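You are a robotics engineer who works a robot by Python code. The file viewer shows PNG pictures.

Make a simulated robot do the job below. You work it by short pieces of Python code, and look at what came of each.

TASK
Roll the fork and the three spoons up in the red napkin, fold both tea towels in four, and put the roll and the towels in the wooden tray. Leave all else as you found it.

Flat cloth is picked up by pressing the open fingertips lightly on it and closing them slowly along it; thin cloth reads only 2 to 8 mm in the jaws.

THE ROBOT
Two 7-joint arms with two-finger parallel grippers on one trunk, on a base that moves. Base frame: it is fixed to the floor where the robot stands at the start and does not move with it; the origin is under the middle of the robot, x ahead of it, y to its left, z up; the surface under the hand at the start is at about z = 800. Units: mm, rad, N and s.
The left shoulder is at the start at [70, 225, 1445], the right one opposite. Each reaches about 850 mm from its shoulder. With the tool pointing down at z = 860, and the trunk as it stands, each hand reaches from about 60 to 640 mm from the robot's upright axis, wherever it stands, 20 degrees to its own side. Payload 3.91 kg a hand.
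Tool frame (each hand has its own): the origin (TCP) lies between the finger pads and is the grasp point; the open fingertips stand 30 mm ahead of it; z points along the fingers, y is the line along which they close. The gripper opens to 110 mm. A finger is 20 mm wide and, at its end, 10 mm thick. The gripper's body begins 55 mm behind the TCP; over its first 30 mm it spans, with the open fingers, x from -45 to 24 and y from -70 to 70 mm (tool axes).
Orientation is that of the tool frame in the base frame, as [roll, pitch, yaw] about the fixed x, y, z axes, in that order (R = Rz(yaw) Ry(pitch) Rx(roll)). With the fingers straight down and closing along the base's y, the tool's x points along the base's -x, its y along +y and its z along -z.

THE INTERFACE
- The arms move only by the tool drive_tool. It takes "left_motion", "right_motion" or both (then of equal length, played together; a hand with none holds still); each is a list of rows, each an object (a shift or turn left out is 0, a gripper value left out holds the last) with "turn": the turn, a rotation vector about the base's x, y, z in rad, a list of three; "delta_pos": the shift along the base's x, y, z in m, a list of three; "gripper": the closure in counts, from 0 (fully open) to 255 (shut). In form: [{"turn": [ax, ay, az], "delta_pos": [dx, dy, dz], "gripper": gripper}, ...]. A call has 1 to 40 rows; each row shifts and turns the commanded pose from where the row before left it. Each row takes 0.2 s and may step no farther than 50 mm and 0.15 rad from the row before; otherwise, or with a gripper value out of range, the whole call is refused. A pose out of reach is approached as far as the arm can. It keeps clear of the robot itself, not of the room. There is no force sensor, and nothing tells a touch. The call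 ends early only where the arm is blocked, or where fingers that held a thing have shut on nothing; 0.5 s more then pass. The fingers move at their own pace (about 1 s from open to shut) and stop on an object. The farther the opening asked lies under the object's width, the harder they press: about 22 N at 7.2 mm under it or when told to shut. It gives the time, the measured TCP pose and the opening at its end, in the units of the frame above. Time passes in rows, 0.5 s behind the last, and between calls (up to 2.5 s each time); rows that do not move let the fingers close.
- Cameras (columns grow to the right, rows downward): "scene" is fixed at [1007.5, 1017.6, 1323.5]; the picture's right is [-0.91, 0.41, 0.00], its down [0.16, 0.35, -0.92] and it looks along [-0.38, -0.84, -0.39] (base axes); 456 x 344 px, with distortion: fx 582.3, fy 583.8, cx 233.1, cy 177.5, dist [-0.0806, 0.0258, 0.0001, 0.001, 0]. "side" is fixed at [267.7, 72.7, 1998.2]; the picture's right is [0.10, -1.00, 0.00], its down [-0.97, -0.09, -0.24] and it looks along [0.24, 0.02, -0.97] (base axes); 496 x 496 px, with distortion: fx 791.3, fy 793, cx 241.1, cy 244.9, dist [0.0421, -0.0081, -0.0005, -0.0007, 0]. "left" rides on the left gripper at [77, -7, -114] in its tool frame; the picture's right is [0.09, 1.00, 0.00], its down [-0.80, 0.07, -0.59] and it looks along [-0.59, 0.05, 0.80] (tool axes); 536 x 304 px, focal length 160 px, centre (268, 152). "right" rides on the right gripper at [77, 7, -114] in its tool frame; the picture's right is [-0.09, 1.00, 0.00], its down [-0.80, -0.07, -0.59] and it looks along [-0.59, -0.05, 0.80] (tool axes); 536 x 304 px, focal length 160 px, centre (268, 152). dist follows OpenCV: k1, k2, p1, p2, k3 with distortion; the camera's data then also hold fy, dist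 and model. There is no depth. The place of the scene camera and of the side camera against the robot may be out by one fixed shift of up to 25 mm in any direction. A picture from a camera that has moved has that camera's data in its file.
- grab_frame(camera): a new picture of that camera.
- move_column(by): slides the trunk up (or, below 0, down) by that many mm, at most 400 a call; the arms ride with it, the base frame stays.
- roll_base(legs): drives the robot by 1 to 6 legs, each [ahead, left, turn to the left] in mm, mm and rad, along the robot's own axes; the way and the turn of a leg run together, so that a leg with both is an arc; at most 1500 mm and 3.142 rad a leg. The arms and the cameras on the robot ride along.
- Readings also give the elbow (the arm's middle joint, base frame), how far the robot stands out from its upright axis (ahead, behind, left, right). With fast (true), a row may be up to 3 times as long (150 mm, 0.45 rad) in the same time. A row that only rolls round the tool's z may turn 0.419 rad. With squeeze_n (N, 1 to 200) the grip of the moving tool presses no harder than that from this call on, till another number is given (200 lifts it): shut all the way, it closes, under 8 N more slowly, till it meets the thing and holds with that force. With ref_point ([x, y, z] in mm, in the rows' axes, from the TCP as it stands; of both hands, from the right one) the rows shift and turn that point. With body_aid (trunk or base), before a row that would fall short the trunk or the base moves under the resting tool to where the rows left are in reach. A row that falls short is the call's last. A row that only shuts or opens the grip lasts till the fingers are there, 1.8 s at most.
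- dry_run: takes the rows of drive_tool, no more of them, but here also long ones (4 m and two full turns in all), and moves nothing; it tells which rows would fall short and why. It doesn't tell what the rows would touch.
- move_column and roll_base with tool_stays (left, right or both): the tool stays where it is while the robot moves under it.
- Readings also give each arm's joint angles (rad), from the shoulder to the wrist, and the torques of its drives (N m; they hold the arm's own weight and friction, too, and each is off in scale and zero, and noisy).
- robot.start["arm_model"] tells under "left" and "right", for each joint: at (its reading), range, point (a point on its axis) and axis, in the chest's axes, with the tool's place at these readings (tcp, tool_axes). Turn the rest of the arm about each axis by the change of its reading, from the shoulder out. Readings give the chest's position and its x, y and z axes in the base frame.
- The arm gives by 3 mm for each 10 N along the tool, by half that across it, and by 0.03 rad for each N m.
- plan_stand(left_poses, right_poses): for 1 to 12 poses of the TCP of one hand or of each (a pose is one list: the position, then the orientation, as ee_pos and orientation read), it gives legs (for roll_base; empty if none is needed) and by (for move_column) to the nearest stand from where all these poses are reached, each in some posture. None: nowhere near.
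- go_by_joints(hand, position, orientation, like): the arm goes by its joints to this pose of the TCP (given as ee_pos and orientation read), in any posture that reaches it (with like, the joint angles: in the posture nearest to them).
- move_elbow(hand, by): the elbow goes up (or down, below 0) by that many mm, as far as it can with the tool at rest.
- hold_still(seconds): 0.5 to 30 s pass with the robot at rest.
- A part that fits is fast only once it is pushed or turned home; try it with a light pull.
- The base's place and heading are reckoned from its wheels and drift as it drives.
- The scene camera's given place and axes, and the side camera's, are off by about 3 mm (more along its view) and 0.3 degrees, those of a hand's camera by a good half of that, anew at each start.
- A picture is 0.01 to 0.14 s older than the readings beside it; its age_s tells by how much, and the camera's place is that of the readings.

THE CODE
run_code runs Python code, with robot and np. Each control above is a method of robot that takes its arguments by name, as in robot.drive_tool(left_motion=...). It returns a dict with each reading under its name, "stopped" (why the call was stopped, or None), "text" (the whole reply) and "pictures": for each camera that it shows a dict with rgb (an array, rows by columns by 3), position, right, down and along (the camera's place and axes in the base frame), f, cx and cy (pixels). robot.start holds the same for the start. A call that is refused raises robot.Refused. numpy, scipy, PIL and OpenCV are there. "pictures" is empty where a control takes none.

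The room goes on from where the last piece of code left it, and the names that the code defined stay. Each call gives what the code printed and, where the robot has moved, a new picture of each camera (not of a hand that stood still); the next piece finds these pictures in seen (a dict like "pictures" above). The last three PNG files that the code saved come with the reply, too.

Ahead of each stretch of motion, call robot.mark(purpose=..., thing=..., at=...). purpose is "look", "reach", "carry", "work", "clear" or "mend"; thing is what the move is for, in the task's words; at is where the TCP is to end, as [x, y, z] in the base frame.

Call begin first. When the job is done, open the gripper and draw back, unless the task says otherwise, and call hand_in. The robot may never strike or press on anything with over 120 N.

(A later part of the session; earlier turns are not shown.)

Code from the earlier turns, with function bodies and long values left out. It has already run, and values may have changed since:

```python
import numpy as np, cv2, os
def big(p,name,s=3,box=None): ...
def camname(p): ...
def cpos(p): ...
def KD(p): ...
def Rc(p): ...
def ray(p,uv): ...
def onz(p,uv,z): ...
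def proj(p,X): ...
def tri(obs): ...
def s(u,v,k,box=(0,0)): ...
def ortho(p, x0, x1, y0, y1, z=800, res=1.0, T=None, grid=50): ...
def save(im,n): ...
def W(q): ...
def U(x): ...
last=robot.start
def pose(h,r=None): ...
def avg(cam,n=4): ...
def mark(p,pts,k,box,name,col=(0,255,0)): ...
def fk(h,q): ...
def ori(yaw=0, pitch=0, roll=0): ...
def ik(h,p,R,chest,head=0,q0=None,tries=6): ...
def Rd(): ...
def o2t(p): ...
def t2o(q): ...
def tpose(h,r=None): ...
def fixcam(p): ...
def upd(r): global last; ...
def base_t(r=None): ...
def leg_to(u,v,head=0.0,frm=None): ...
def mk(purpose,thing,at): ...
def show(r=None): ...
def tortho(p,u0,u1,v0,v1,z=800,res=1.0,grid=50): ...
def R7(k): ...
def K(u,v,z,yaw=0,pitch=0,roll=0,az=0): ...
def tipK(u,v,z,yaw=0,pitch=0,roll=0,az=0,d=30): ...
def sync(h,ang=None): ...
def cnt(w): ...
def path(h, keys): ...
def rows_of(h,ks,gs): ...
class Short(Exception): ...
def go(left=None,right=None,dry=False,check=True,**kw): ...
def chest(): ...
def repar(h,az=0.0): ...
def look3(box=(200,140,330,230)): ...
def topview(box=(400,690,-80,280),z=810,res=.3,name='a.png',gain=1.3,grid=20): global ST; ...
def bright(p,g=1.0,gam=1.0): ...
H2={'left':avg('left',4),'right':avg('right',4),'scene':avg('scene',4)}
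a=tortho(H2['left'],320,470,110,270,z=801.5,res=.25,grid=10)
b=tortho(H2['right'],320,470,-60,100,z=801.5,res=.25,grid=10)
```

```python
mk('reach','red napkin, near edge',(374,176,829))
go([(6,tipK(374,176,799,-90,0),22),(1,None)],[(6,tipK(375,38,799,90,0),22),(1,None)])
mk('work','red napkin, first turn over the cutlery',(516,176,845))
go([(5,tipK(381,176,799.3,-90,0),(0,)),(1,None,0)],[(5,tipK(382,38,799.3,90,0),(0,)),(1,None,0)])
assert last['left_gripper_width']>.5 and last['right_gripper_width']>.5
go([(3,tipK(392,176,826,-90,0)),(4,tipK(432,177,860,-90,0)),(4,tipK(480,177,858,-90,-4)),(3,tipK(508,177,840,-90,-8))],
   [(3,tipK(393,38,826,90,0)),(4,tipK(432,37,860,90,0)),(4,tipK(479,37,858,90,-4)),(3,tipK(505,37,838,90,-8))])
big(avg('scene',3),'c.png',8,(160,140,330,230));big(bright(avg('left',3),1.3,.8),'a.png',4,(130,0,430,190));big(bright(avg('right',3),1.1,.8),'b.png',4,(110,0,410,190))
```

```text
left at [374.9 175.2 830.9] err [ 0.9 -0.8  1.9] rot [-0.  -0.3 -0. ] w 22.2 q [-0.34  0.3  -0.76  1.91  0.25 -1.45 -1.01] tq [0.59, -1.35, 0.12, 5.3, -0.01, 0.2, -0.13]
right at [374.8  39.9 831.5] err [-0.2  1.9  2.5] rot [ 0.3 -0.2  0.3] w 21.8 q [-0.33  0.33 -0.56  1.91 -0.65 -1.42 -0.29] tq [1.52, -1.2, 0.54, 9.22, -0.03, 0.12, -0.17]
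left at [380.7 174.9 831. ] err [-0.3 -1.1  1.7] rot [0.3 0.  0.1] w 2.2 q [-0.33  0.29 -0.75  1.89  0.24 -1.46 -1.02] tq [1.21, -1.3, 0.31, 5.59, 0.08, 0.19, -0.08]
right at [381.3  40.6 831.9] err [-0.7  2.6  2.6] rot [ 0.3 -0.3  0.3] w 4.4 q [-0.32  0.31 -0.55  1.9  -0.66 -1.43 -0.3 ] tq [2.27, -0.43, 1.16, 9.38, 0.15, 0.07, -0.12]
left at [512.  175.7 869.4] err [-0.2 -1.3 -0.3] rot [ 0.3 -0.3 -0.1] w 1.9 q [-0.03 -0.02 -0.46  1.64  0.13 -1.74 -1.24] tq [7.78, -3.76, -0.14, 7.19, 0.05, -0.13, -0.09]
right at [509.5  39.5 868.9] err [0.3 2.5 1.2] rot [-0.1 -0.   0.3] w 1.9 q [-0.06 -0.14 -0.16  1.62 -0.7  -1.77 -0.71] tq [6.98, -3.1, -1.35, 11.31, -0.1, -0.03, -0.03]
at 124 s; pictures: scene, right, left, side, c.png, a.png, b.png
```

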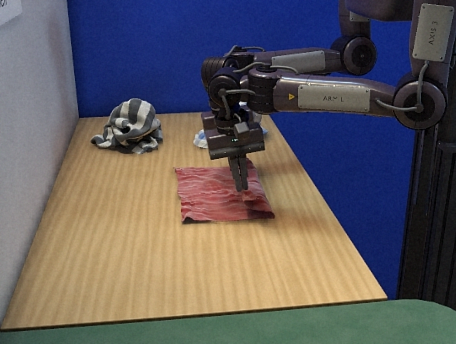

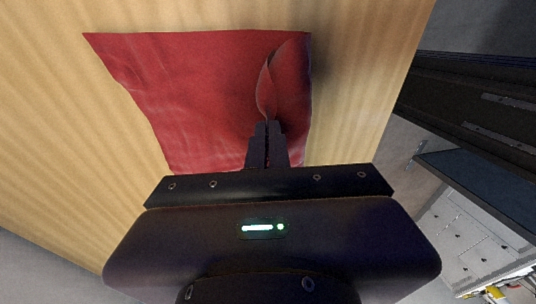

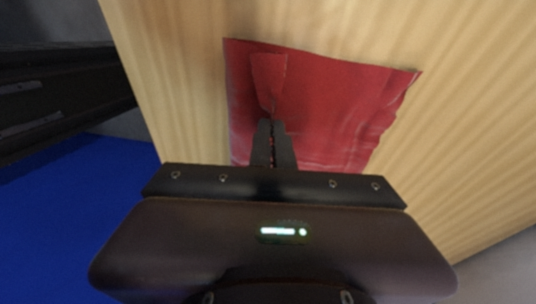

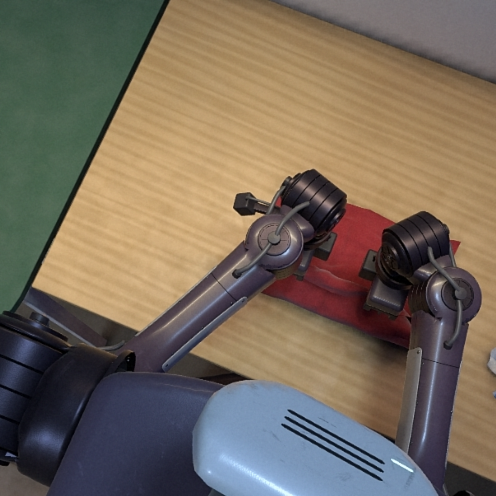

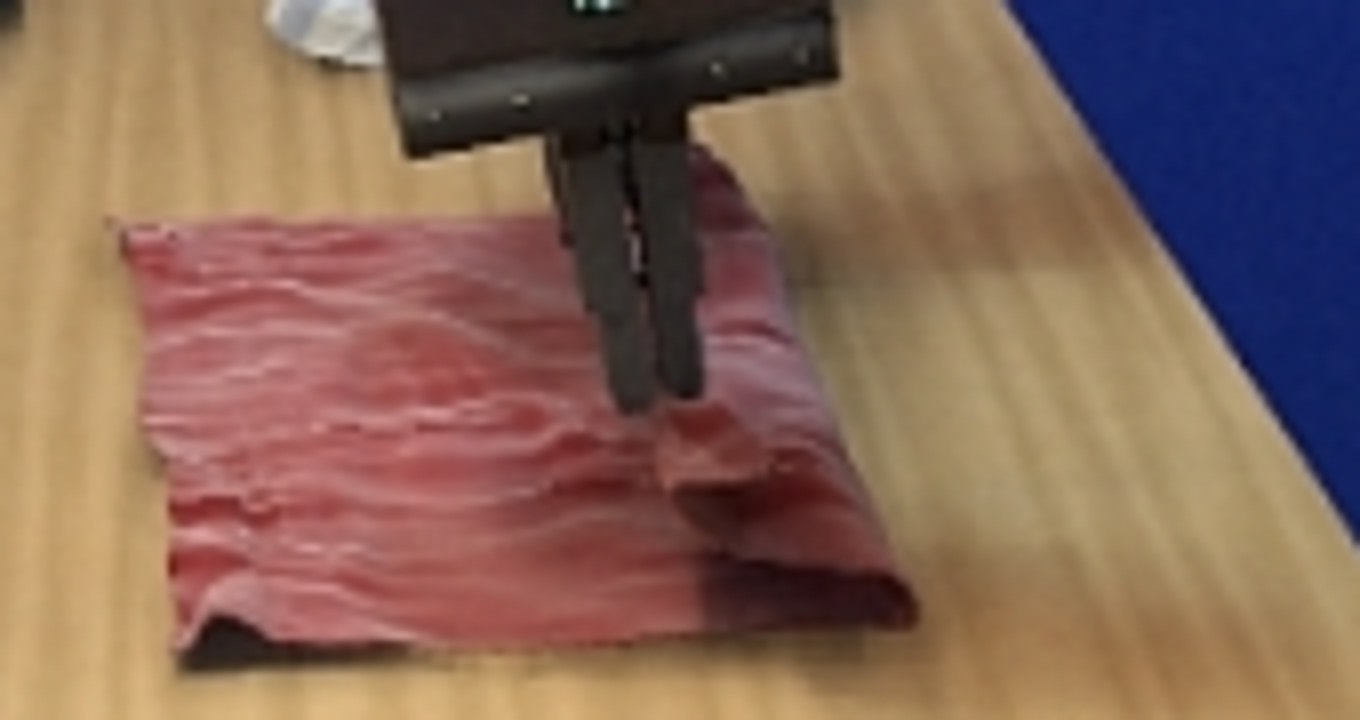

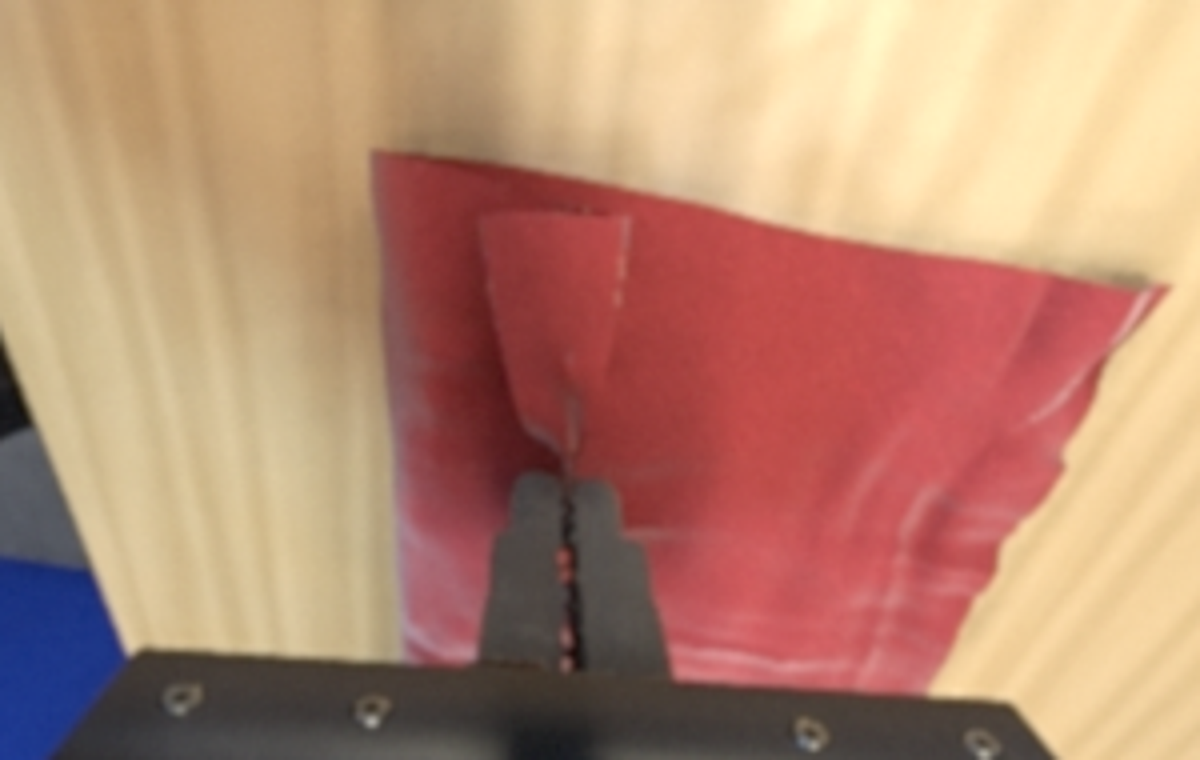

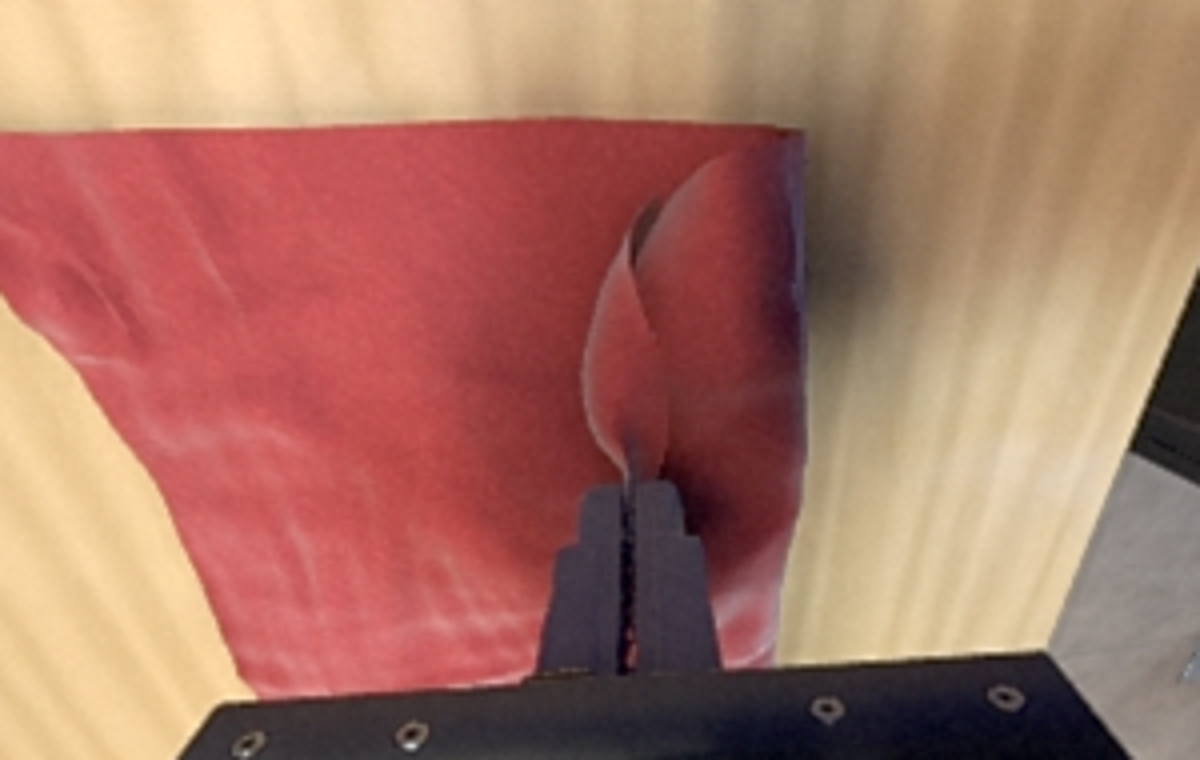

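```python
go([(3,tipK(519,177,826,-90,-12)),(3,tipK(519,177,811,-90,-14))],[(3,tipK(516,37,824,90,-12)),(3,tipK(516,37,811,90,-14))])
big(avg('scene',3),'c.png',8,(160,140,330,230));topview((400,680,-80,280),z=808,gain=1.4,name='d.png')
pl=avg('left',3);pr=avg('right',3)
a=tortho(pl,430,670,90,270,z=801,res=.3,grid=10);b=tortho(pr,430,670,-70,110,z=801,res=.3,grid=10)
save(bright(np.hstack([a,b]),1.3,.9),'b.png')
```

```text
left at [527.  176.1 840.9] err [ 0.8 -0.9  0.8] rot [-0.  -0.2 -0. ] w 1.9 q [ 0.06 -0.1  -0.38  1.44  0.11 -1.74 -1.29] tq [7.4, -3.77, -0.98, 6.54, 0.01, -0.17, -0.06]
right at [523.1  39.6 840.8] err [-0.2  2.6  0.7] rot [ 0.1 -0.1  0.4] w 1.9 q [ 0.03 -0.14 -0.18  1.45 -0.48 -1.76 -0.9 ] tq [8.24, -3.37, -1.04, 11.31, -0.08, -0.13, -0.07]
at 126 s; pictures: scene, right, left, side, c.png, d.png, b.png
```

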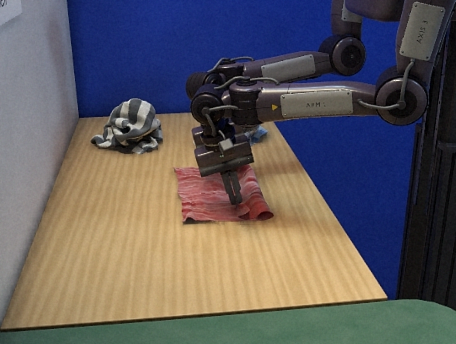

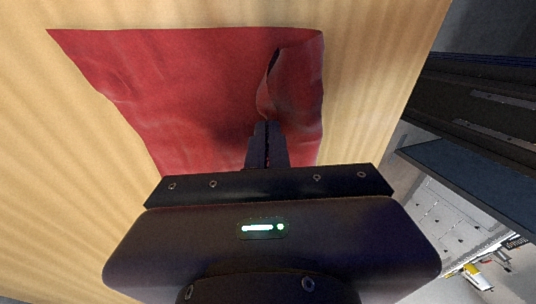

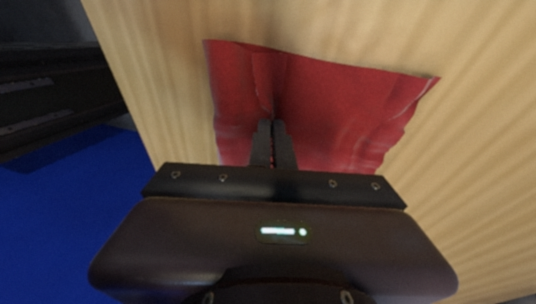

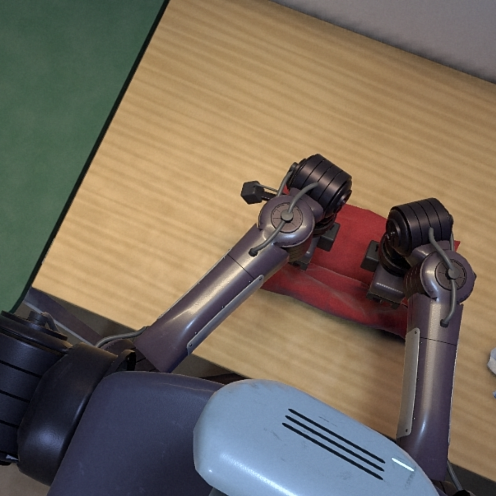

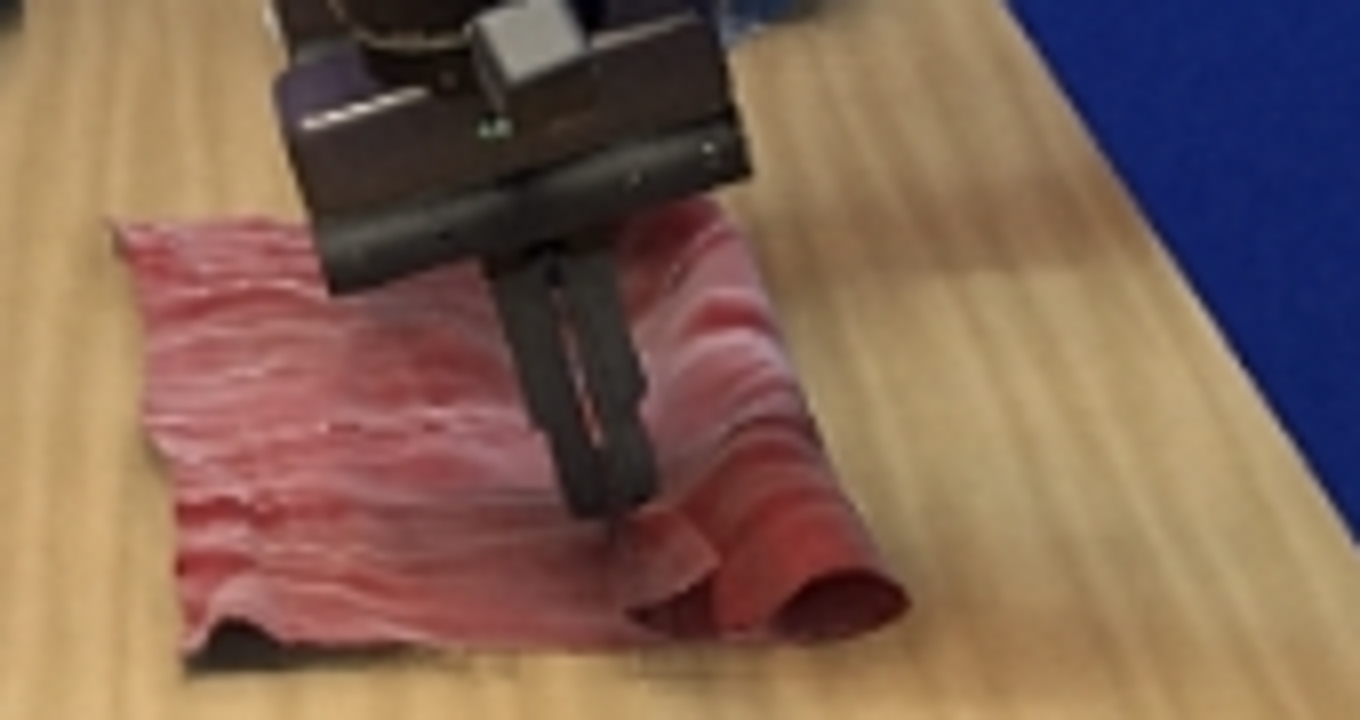

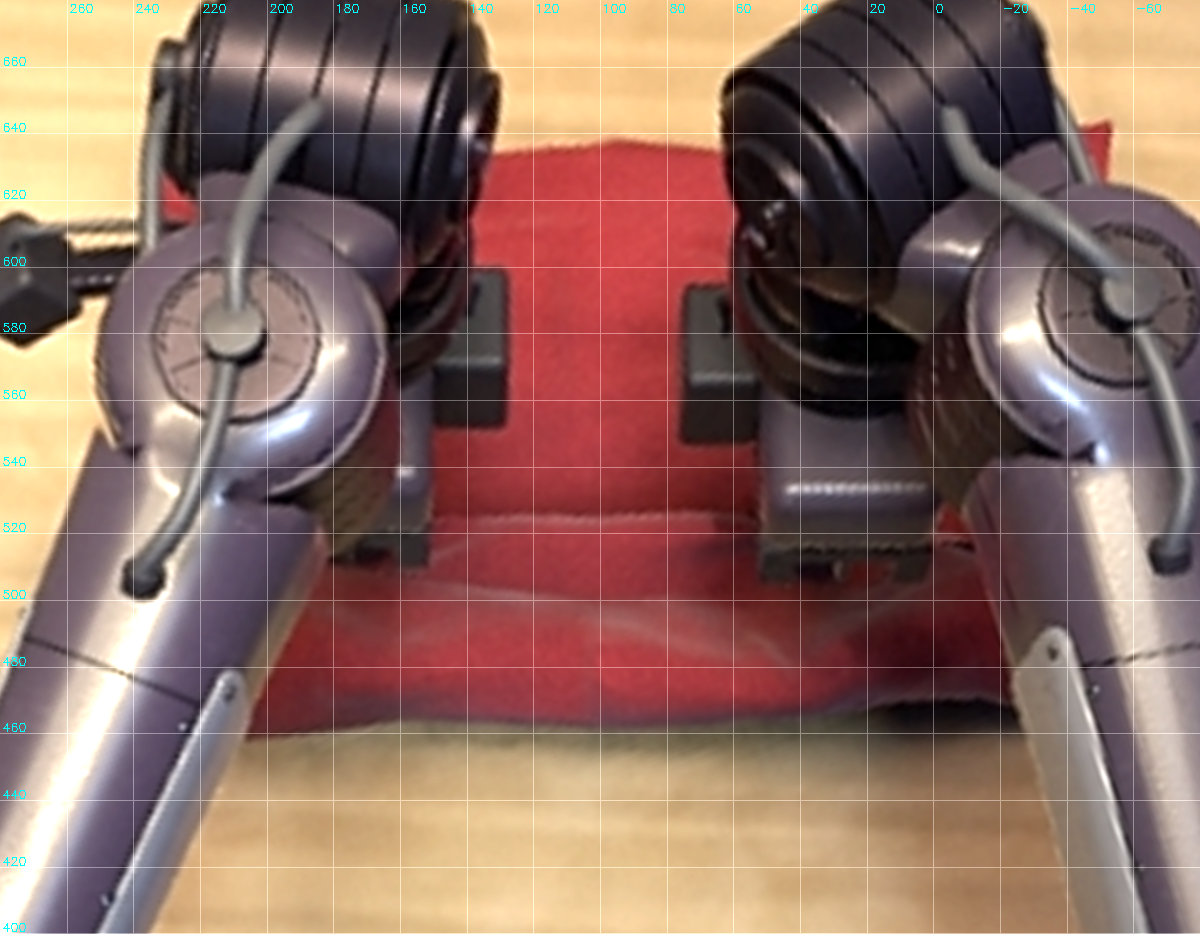

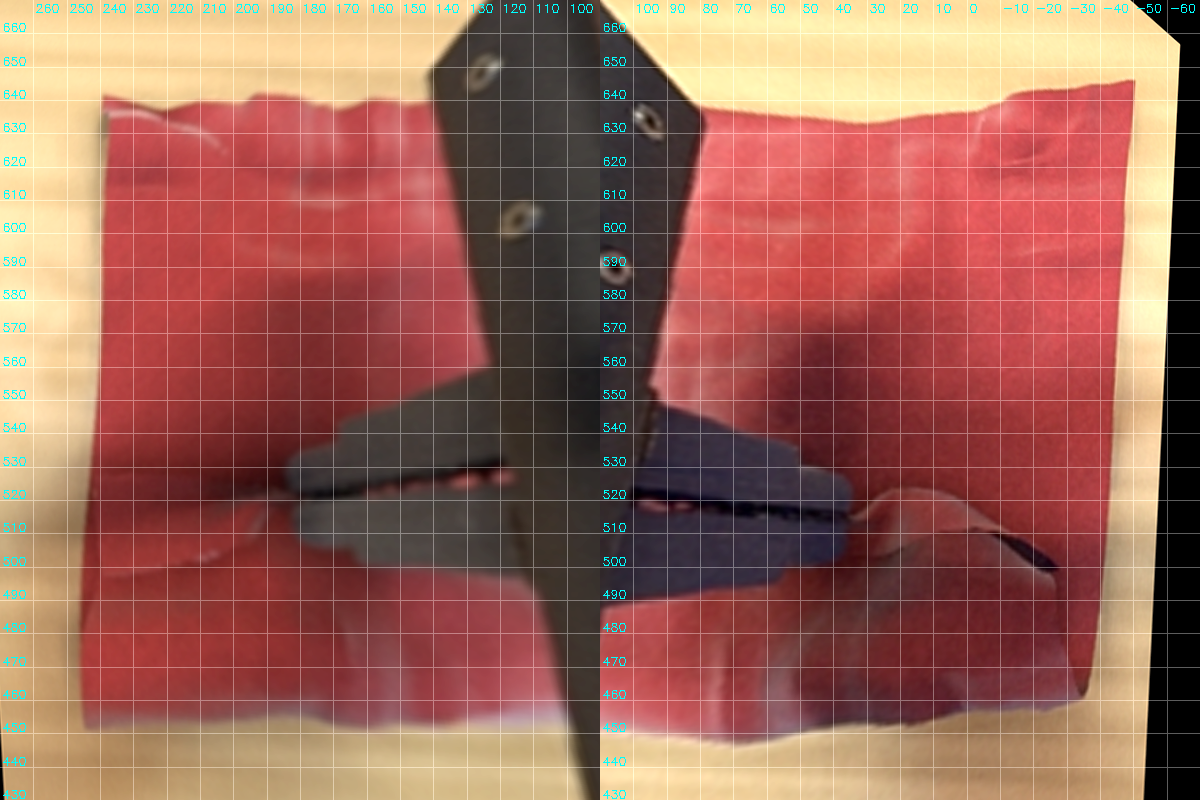

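```python
mk('reach','red napkin, far edge',(625,185,829))
go([(2,tipK(528,177,812,-90,-14),22),(3,tipK(560,180,832,-90,-8)),(3,tipK(618,185,826,-90,0)),(4,tipK(625,185,799,-90,0)),(1,None)],
   [(2,tipK(525,36,812,90,-14),22),(3,tipK(557,30,832,90,-8)),(3,tipK(614,16,826,90,0)),(4,tipK(621,14,799,90,0)),(1,None)])
mk('work','red napkin, second turn round the bundle',(450,185,850))
go([(5,tipK(618,185,799.3,-90,0),(0,)),(1,None,0)],[(5,tipK(614,14,799.3,90,0),(0,)),(1,None,0)])
big(avg('scene',1),'c.png',8,(160,140,330,230))
assert last['left_gripper_width']>.5 and last['right_gripper_width']>.5
go([(3,tipK(606,185,830,-90,0)),(4,tipK(555,186,878,-90,4)),(4,tipK(490,186,878,-90,10)),(3,tipK(455,186,855,-90,14))],
   [(3,tipK(602,14,830,90,0)),(4,tipK(552,13,878,90,4)),(4,tipK(488,13,878,90,10)),(3,tipK(455,13,855,90,14))])
big(avg('scene',3),'a.png',8,(160,140,330,230));topview((400,680,-80,280),z=815,gain=1.4,name='d.png')
```

```text
left at [625.3 184.1 830.9] err [ 0.3 -0.9  1.9] rot [-0.  -0.1 -0. ] w 22.2 q [ 0.24 -0.09 -0.35  1.22  0.07 -1.47 -1.27] tq [9.89, -4.16, 0.31, 5.12, -0.08, 0.27, -0.15]
right at [621.4  16.1 831.3] err [0.4 2.1 2.3] rot [ 0.2 -0.1  0.5] w 21.8 q [ 0.23 -0.02 -0.25  1.26 -0.45 -1.47 -0.89] tq [9.98, -1.91, 0.32, 9.78, 0.06, 0.06, -0.11]
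left at [618.9 183.9 831.1] err [ 0.9 -1.1  1.8] rot [ 0.1 -0.3 -0.2] w 1.9 q [ 0.21 -0.08 -0.36  1.26  0.07 -1.48 -1.27] tq [9.81, -2.7, 0.05, 5.62, 0.12, -0.1, -0.1]
right at [614.8  16.2 831.3] err [0.8 2.2 2. ] rot [ 0.2 -0.2  0.3] w 1.5 q [ 0.2  -0.01 -0.25  1.3  -0.45 -1.48 -0.88] tq [9.5, -1.44, 1.12, 9.16, 0.21, -0.28, -0.07]
left at [448.2 185.5 884. ] err [ 0.4 -0.5 -0.1] rot [ 0.2 -0.1  0.1] w 1.9 q [-0.16  0.45 -0.87  2.02  0.33 -1.42 -0.95] tq [3.23, -0.35, 2.4, 6.99, 0.25, -0.12, -0.13]
right at [447.9  15.1 885. ] err [0.2 2.1 0.9] rot [0.3 0.1 0.5] w 1.5 q [-0.25  0.48 -0.6   2.06 -0.39 -1.37 -0.45] tq [3.15, 0.91, 3.59, 10.87, 0.34, -0.32, -0.13]
at 135 s; pictures: scene, right, left, side, c.png, a.png, d.png
```

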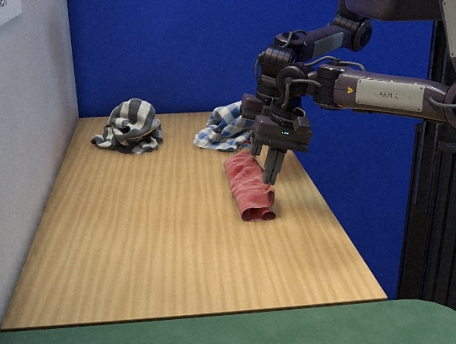

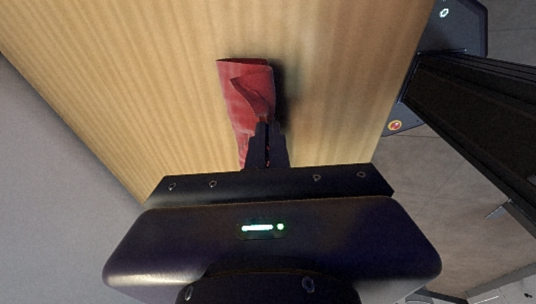

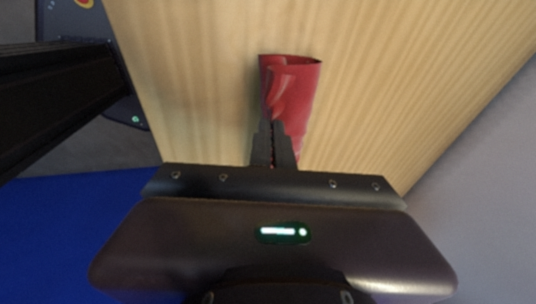

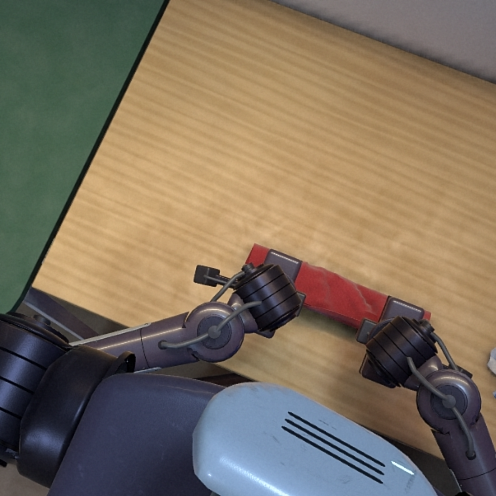

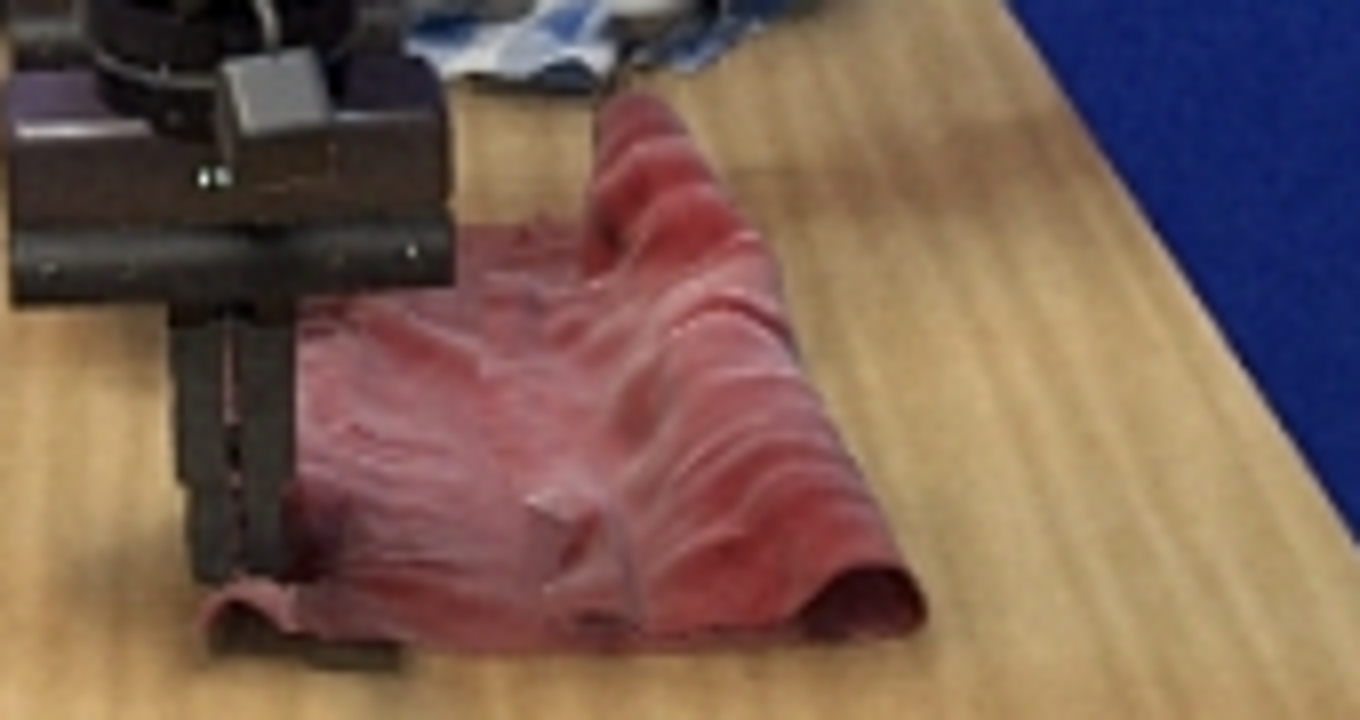

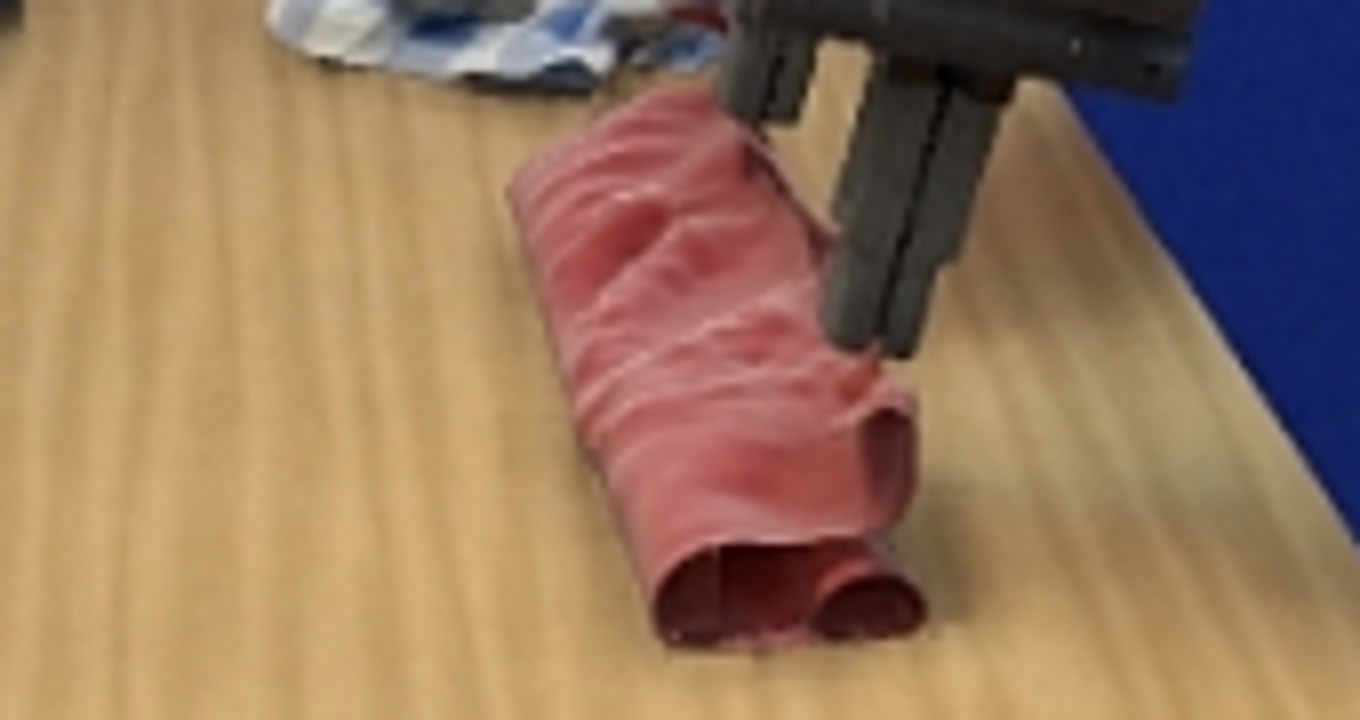

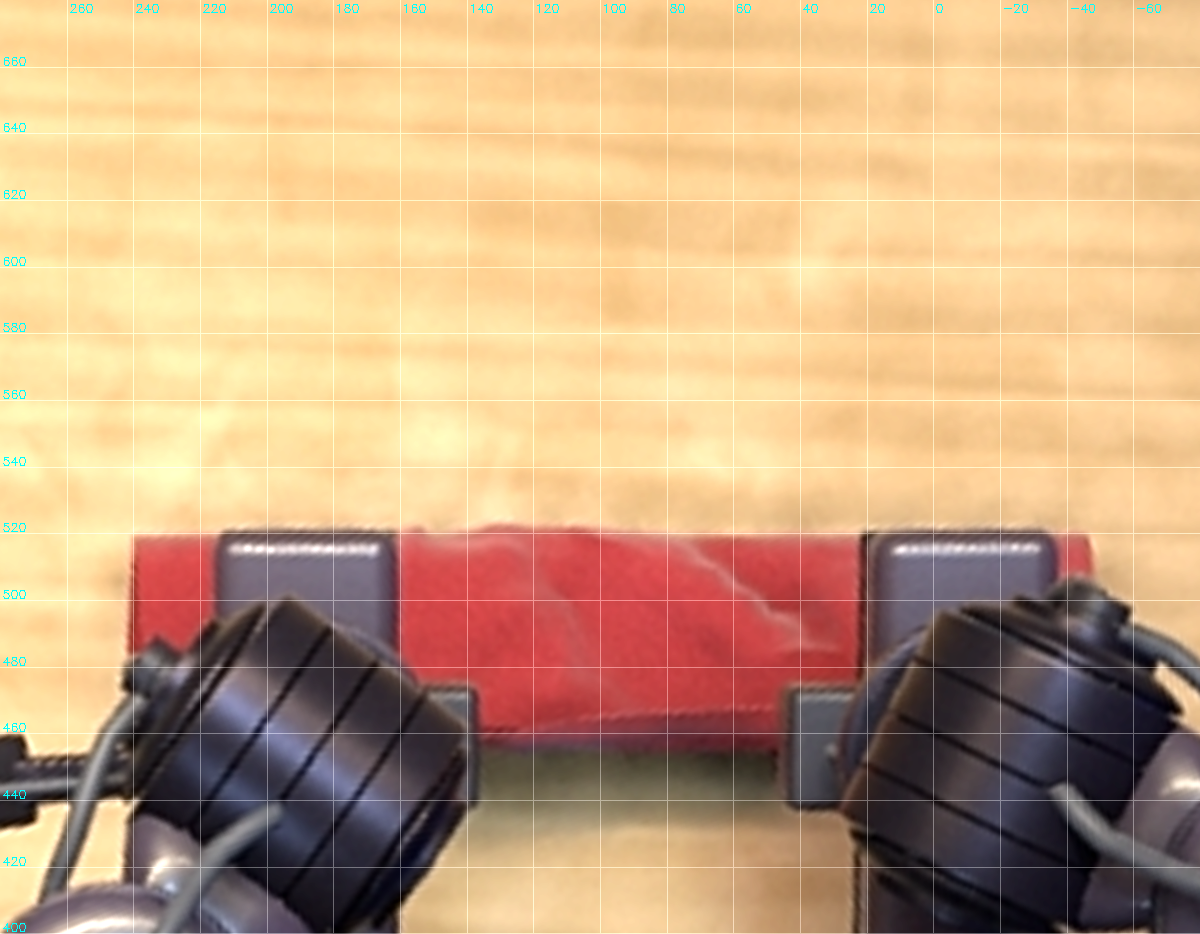

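```python
go([(3,tipK(437,186,838,-90,18)),(4,tipK(434,186,818,-90,22)),(3,tipK(438,186,808,-90,24))],
   [(3,tipK(437,13,838,90,18)),(4,tipK(434,13,818,90,22)),(3,tipK(438,13,808,90,24))])
big(avg('scene',3),'c.png',10,(200,135,330,230));big(bright(avg('left',3),1.3,.8),'a.png',5,(180,0,420,190));big(bright(avg('right',3),1.1,.8),'b.png',5,(130,0,370,190))
```

```text
left at [426.  185.  835.8] err [ 0.2 -1.   0.4] rot [-0.1  0.2 -0. ] w 1.9 q [ 0.03  0.6  -1.3   1.91  0.6  -1.17 -0.79] tq [3.99, 0.77, 2.36, 5.55, 0.66, 0.01, -0.13]
right at [426.6  15.  836.5] err [0.8 2.  1.1] rot [0.1 0.1 0.4] w 1.5 q [ 0.2   0.78 -1.42  1.97  0.27 -1.16 -0.37] tq [4.11, 2.28, 4.04, 9.04, 0.66, -0.29, 0.03]
at 137 s; pictures: scene, right, left, side, c.png, a.png, b.png
```

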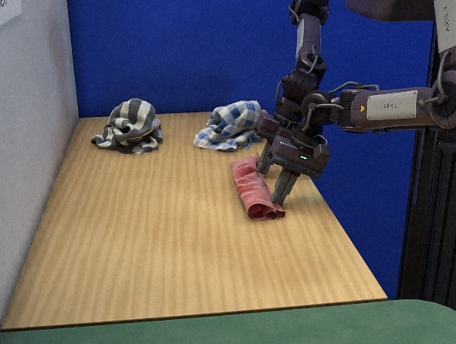

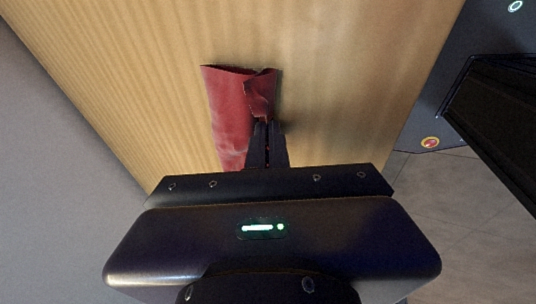

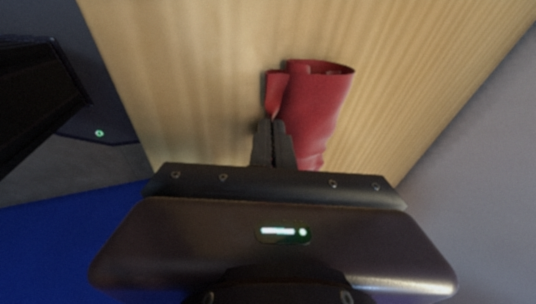

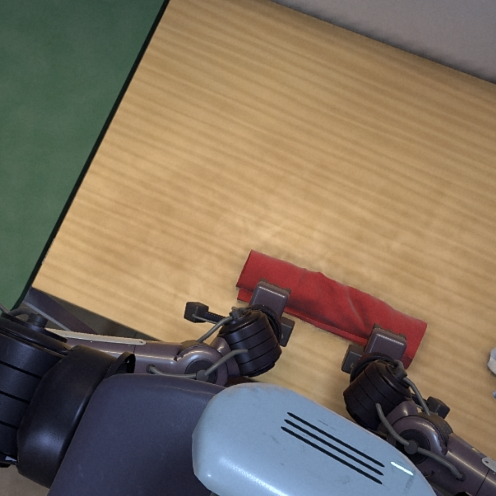

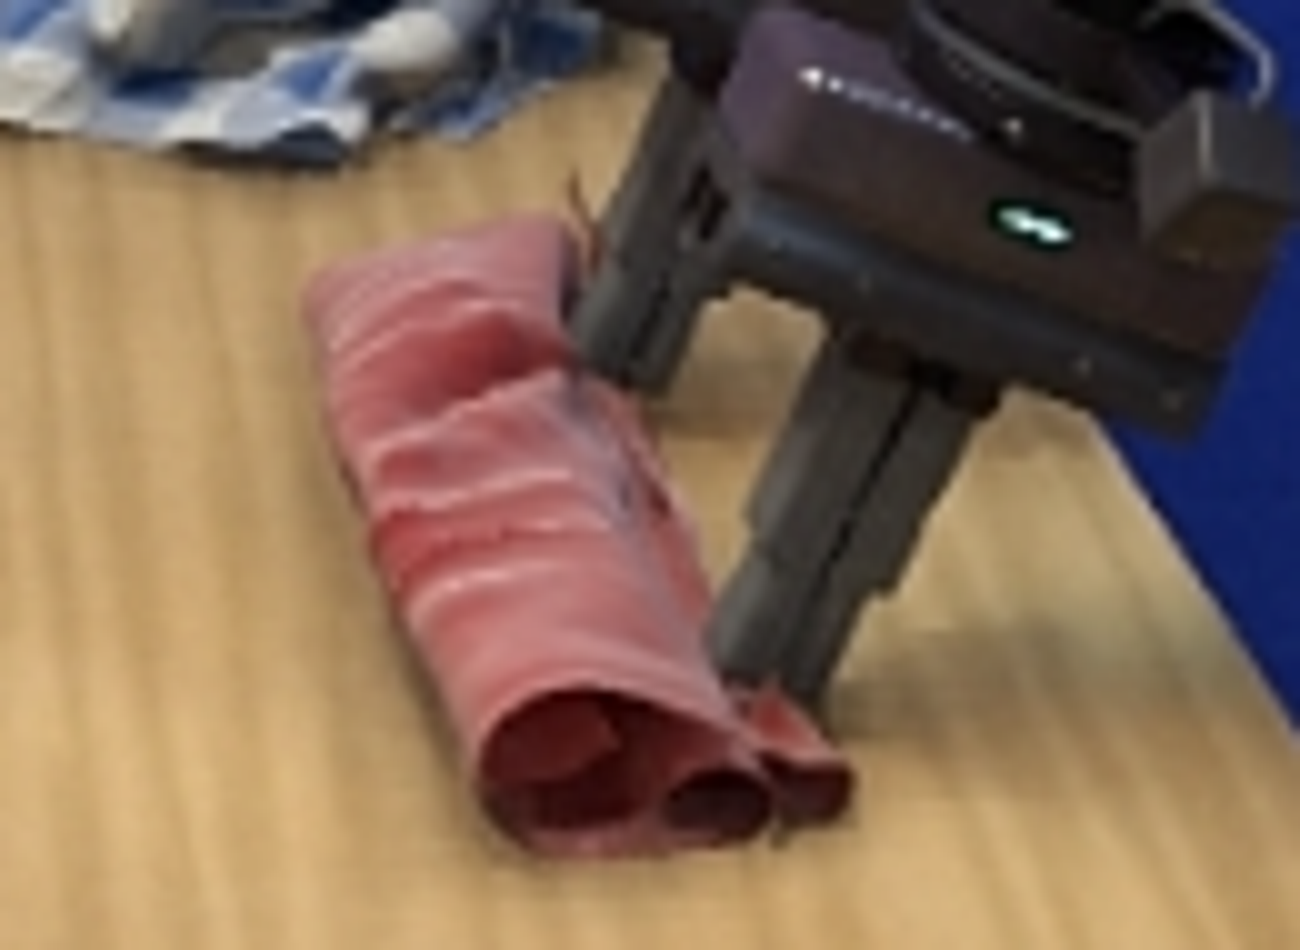

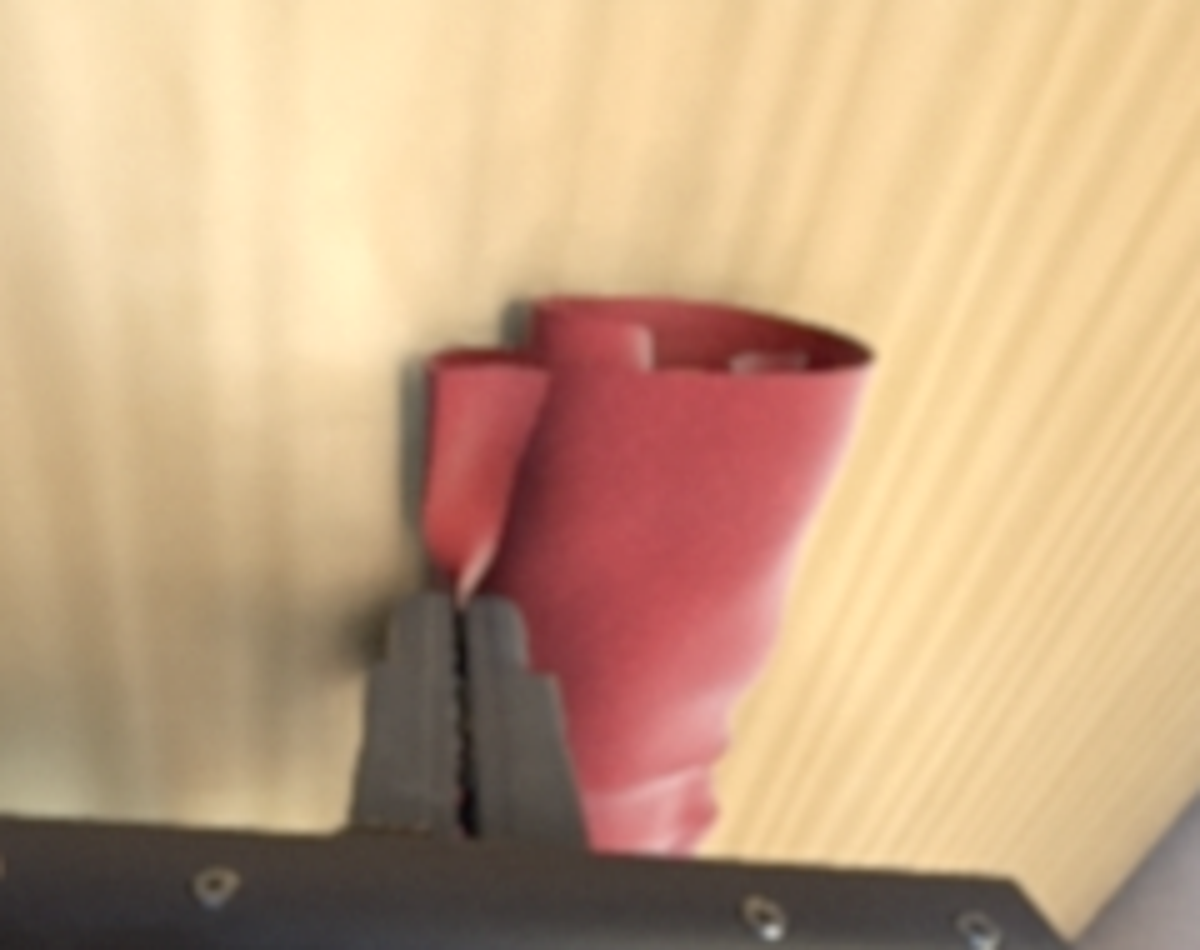

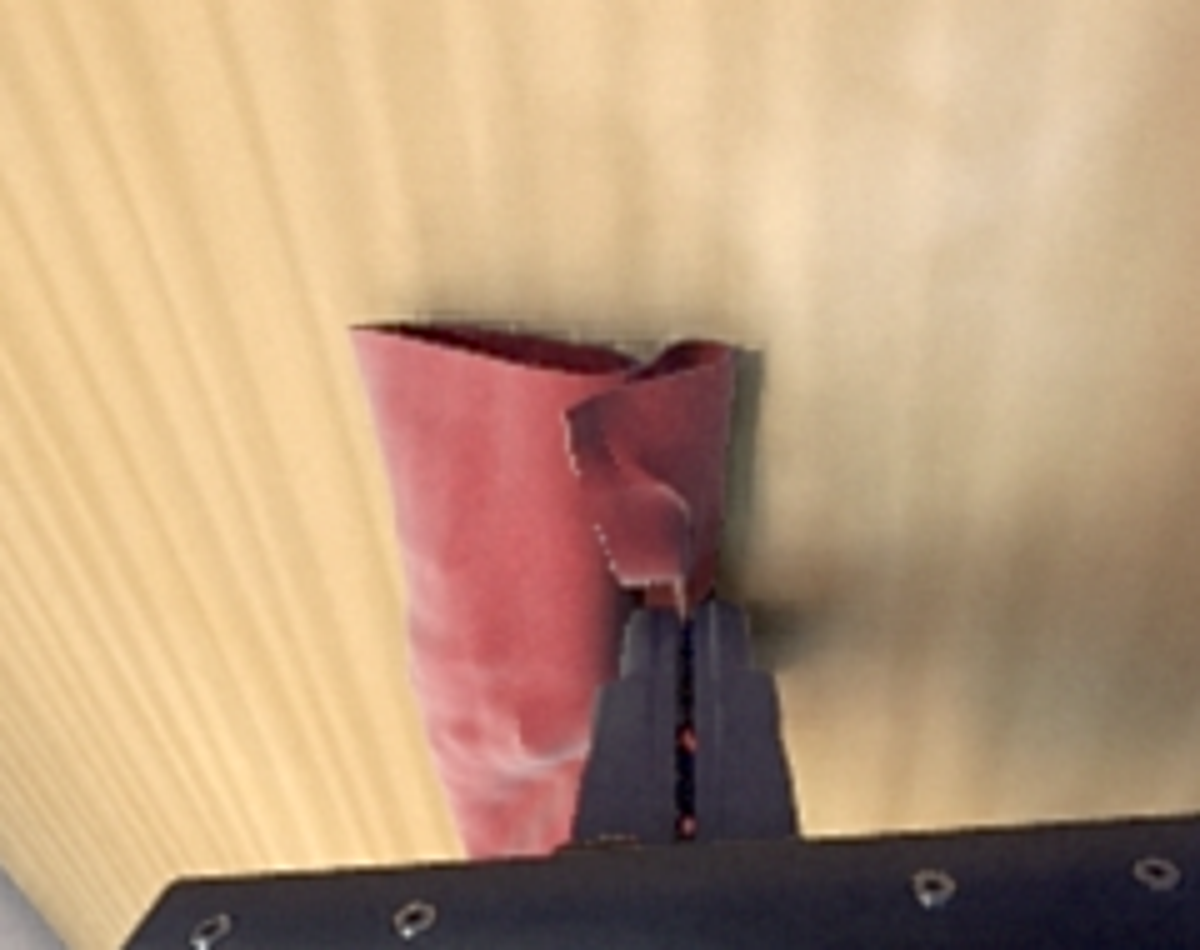

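```python
show()
topview((390,560,-80,280),z=812,gain=1.5,res=.28,name='a.png',grid=10)
pl=avg('left',3);pr=avg('right',3)
a=tortho(pl,400,540,130,280,z=812,res=.25,grid=10);b=tortho(pr,400,540,-70,80,z=812,res=.25,grid=10)
save(bright(np.hstack([a,b]),1.3,.9),'b.png')
```

```text
left [426.  185.  835.8] z [ 0.4  -0.   -0.92] y [0.92 0.   0.4 ] w 1.9 q [ 0.03  0.6  -1.3   1.91  0.6  -1.17 -0.79] tq [3.99, 0.77, 2.36, 5.55, 0.66, 0.01, -0.13]
right [426.6  15.  836.5] z [ 0.41  0.   -0.91] y [-0.91 -0.01 -0.41] w 1.5 q [ 0.2   0.78 -1.42  1.97  0.27 -1.16 -0.37] tq [4.11, 2.28, 4.04, 9.04, 0.66, -0.29, 0.03]
t 137.0 base [127.2  116.49   0.  ] chest z 1360.7
at 137 s; pictures: a.png, b.png
```

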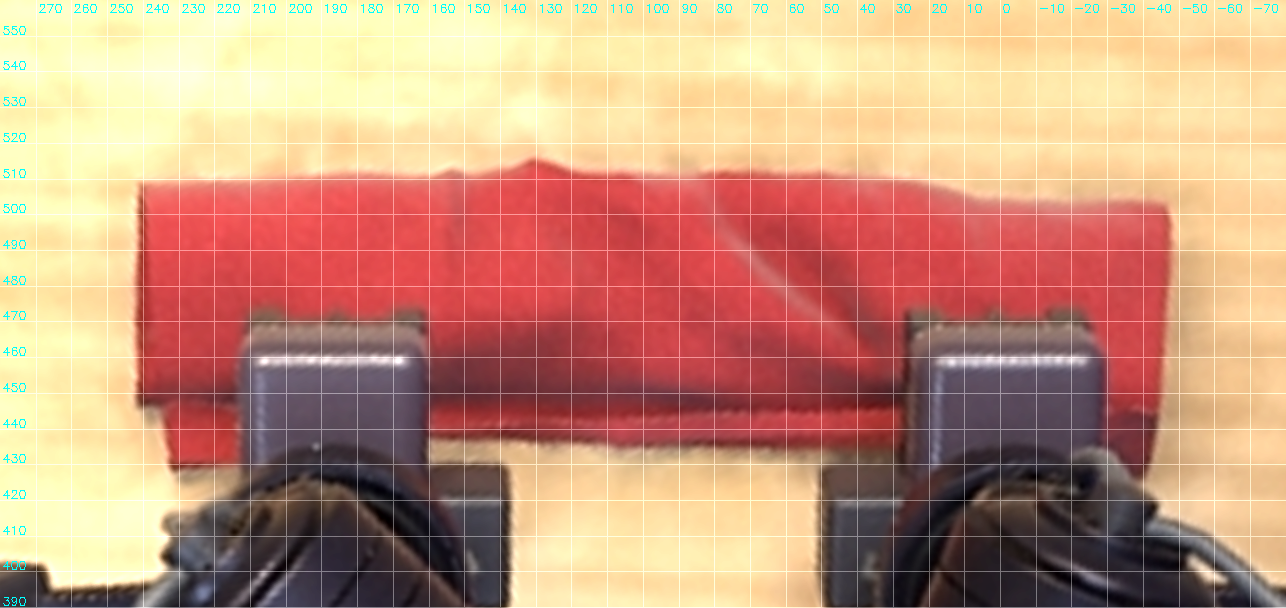

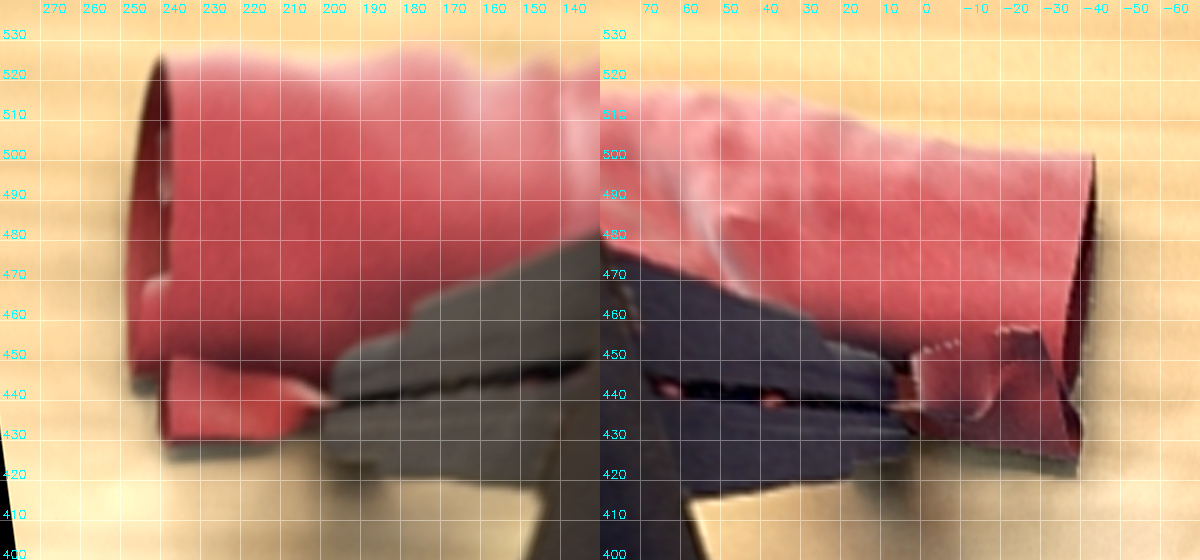

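```python
mk('reach','the roll',(482,160,833))
go([(3,tipK(428,186,808,-90,12),22),(3,tipK(414,185,804,-90,3)),(3,tipK(416,180,835,-90,0)),(4,tipK(455,166,856,-90,0),74),(3,tipK(481,162,848,-90,0))],
   [(3,tipK(428,13,808,90,12),22),(3,tipK(414,14,804,90,3)),(3,tipK(416,19,835,90,0)),(4,tipK(455,32,856,90,0),74),(3,tipK(481,35,848,90,0))])
big(avg('scene',3),'c.png',10,(200,135,330,230))
pl=avg('left',3);pr=avg('right',3)
a=tortho(pl,400,540,130,280,z=812,res=.25,grid=10);b=tortho(pr,400,540,-70,80,z=812,res=.25,grid=10)
save(bright(np.hstack([a,b]),1.3,.9),'b.png')
```

```text
left at [481.  161.1 878.1] err [-0.  -0.9  0.1] rot [-0.  -0.1 -0.1] w 74.0 q [-0.13  0.09 -0.58  1.81  0.02 -1.64 -1.01] tq [5.22, -3.39, -0.17, 7.35, 0.05, 0.09, -0.12]
right at [480.6  37.  879.1] err [-0.4  2.   1.1] rot [ 0.1 -0.1  0.4] w 74.0 q [-0.2  -0.   -0.28  1.83 -0.7  -1.66 -0.6 ] tq [5.97, -2.34, -0.71, 11.0, 0.17, 0.05, -0.05]
at 141 s; pictures: scene, right, left, side, c.png, b.png
```

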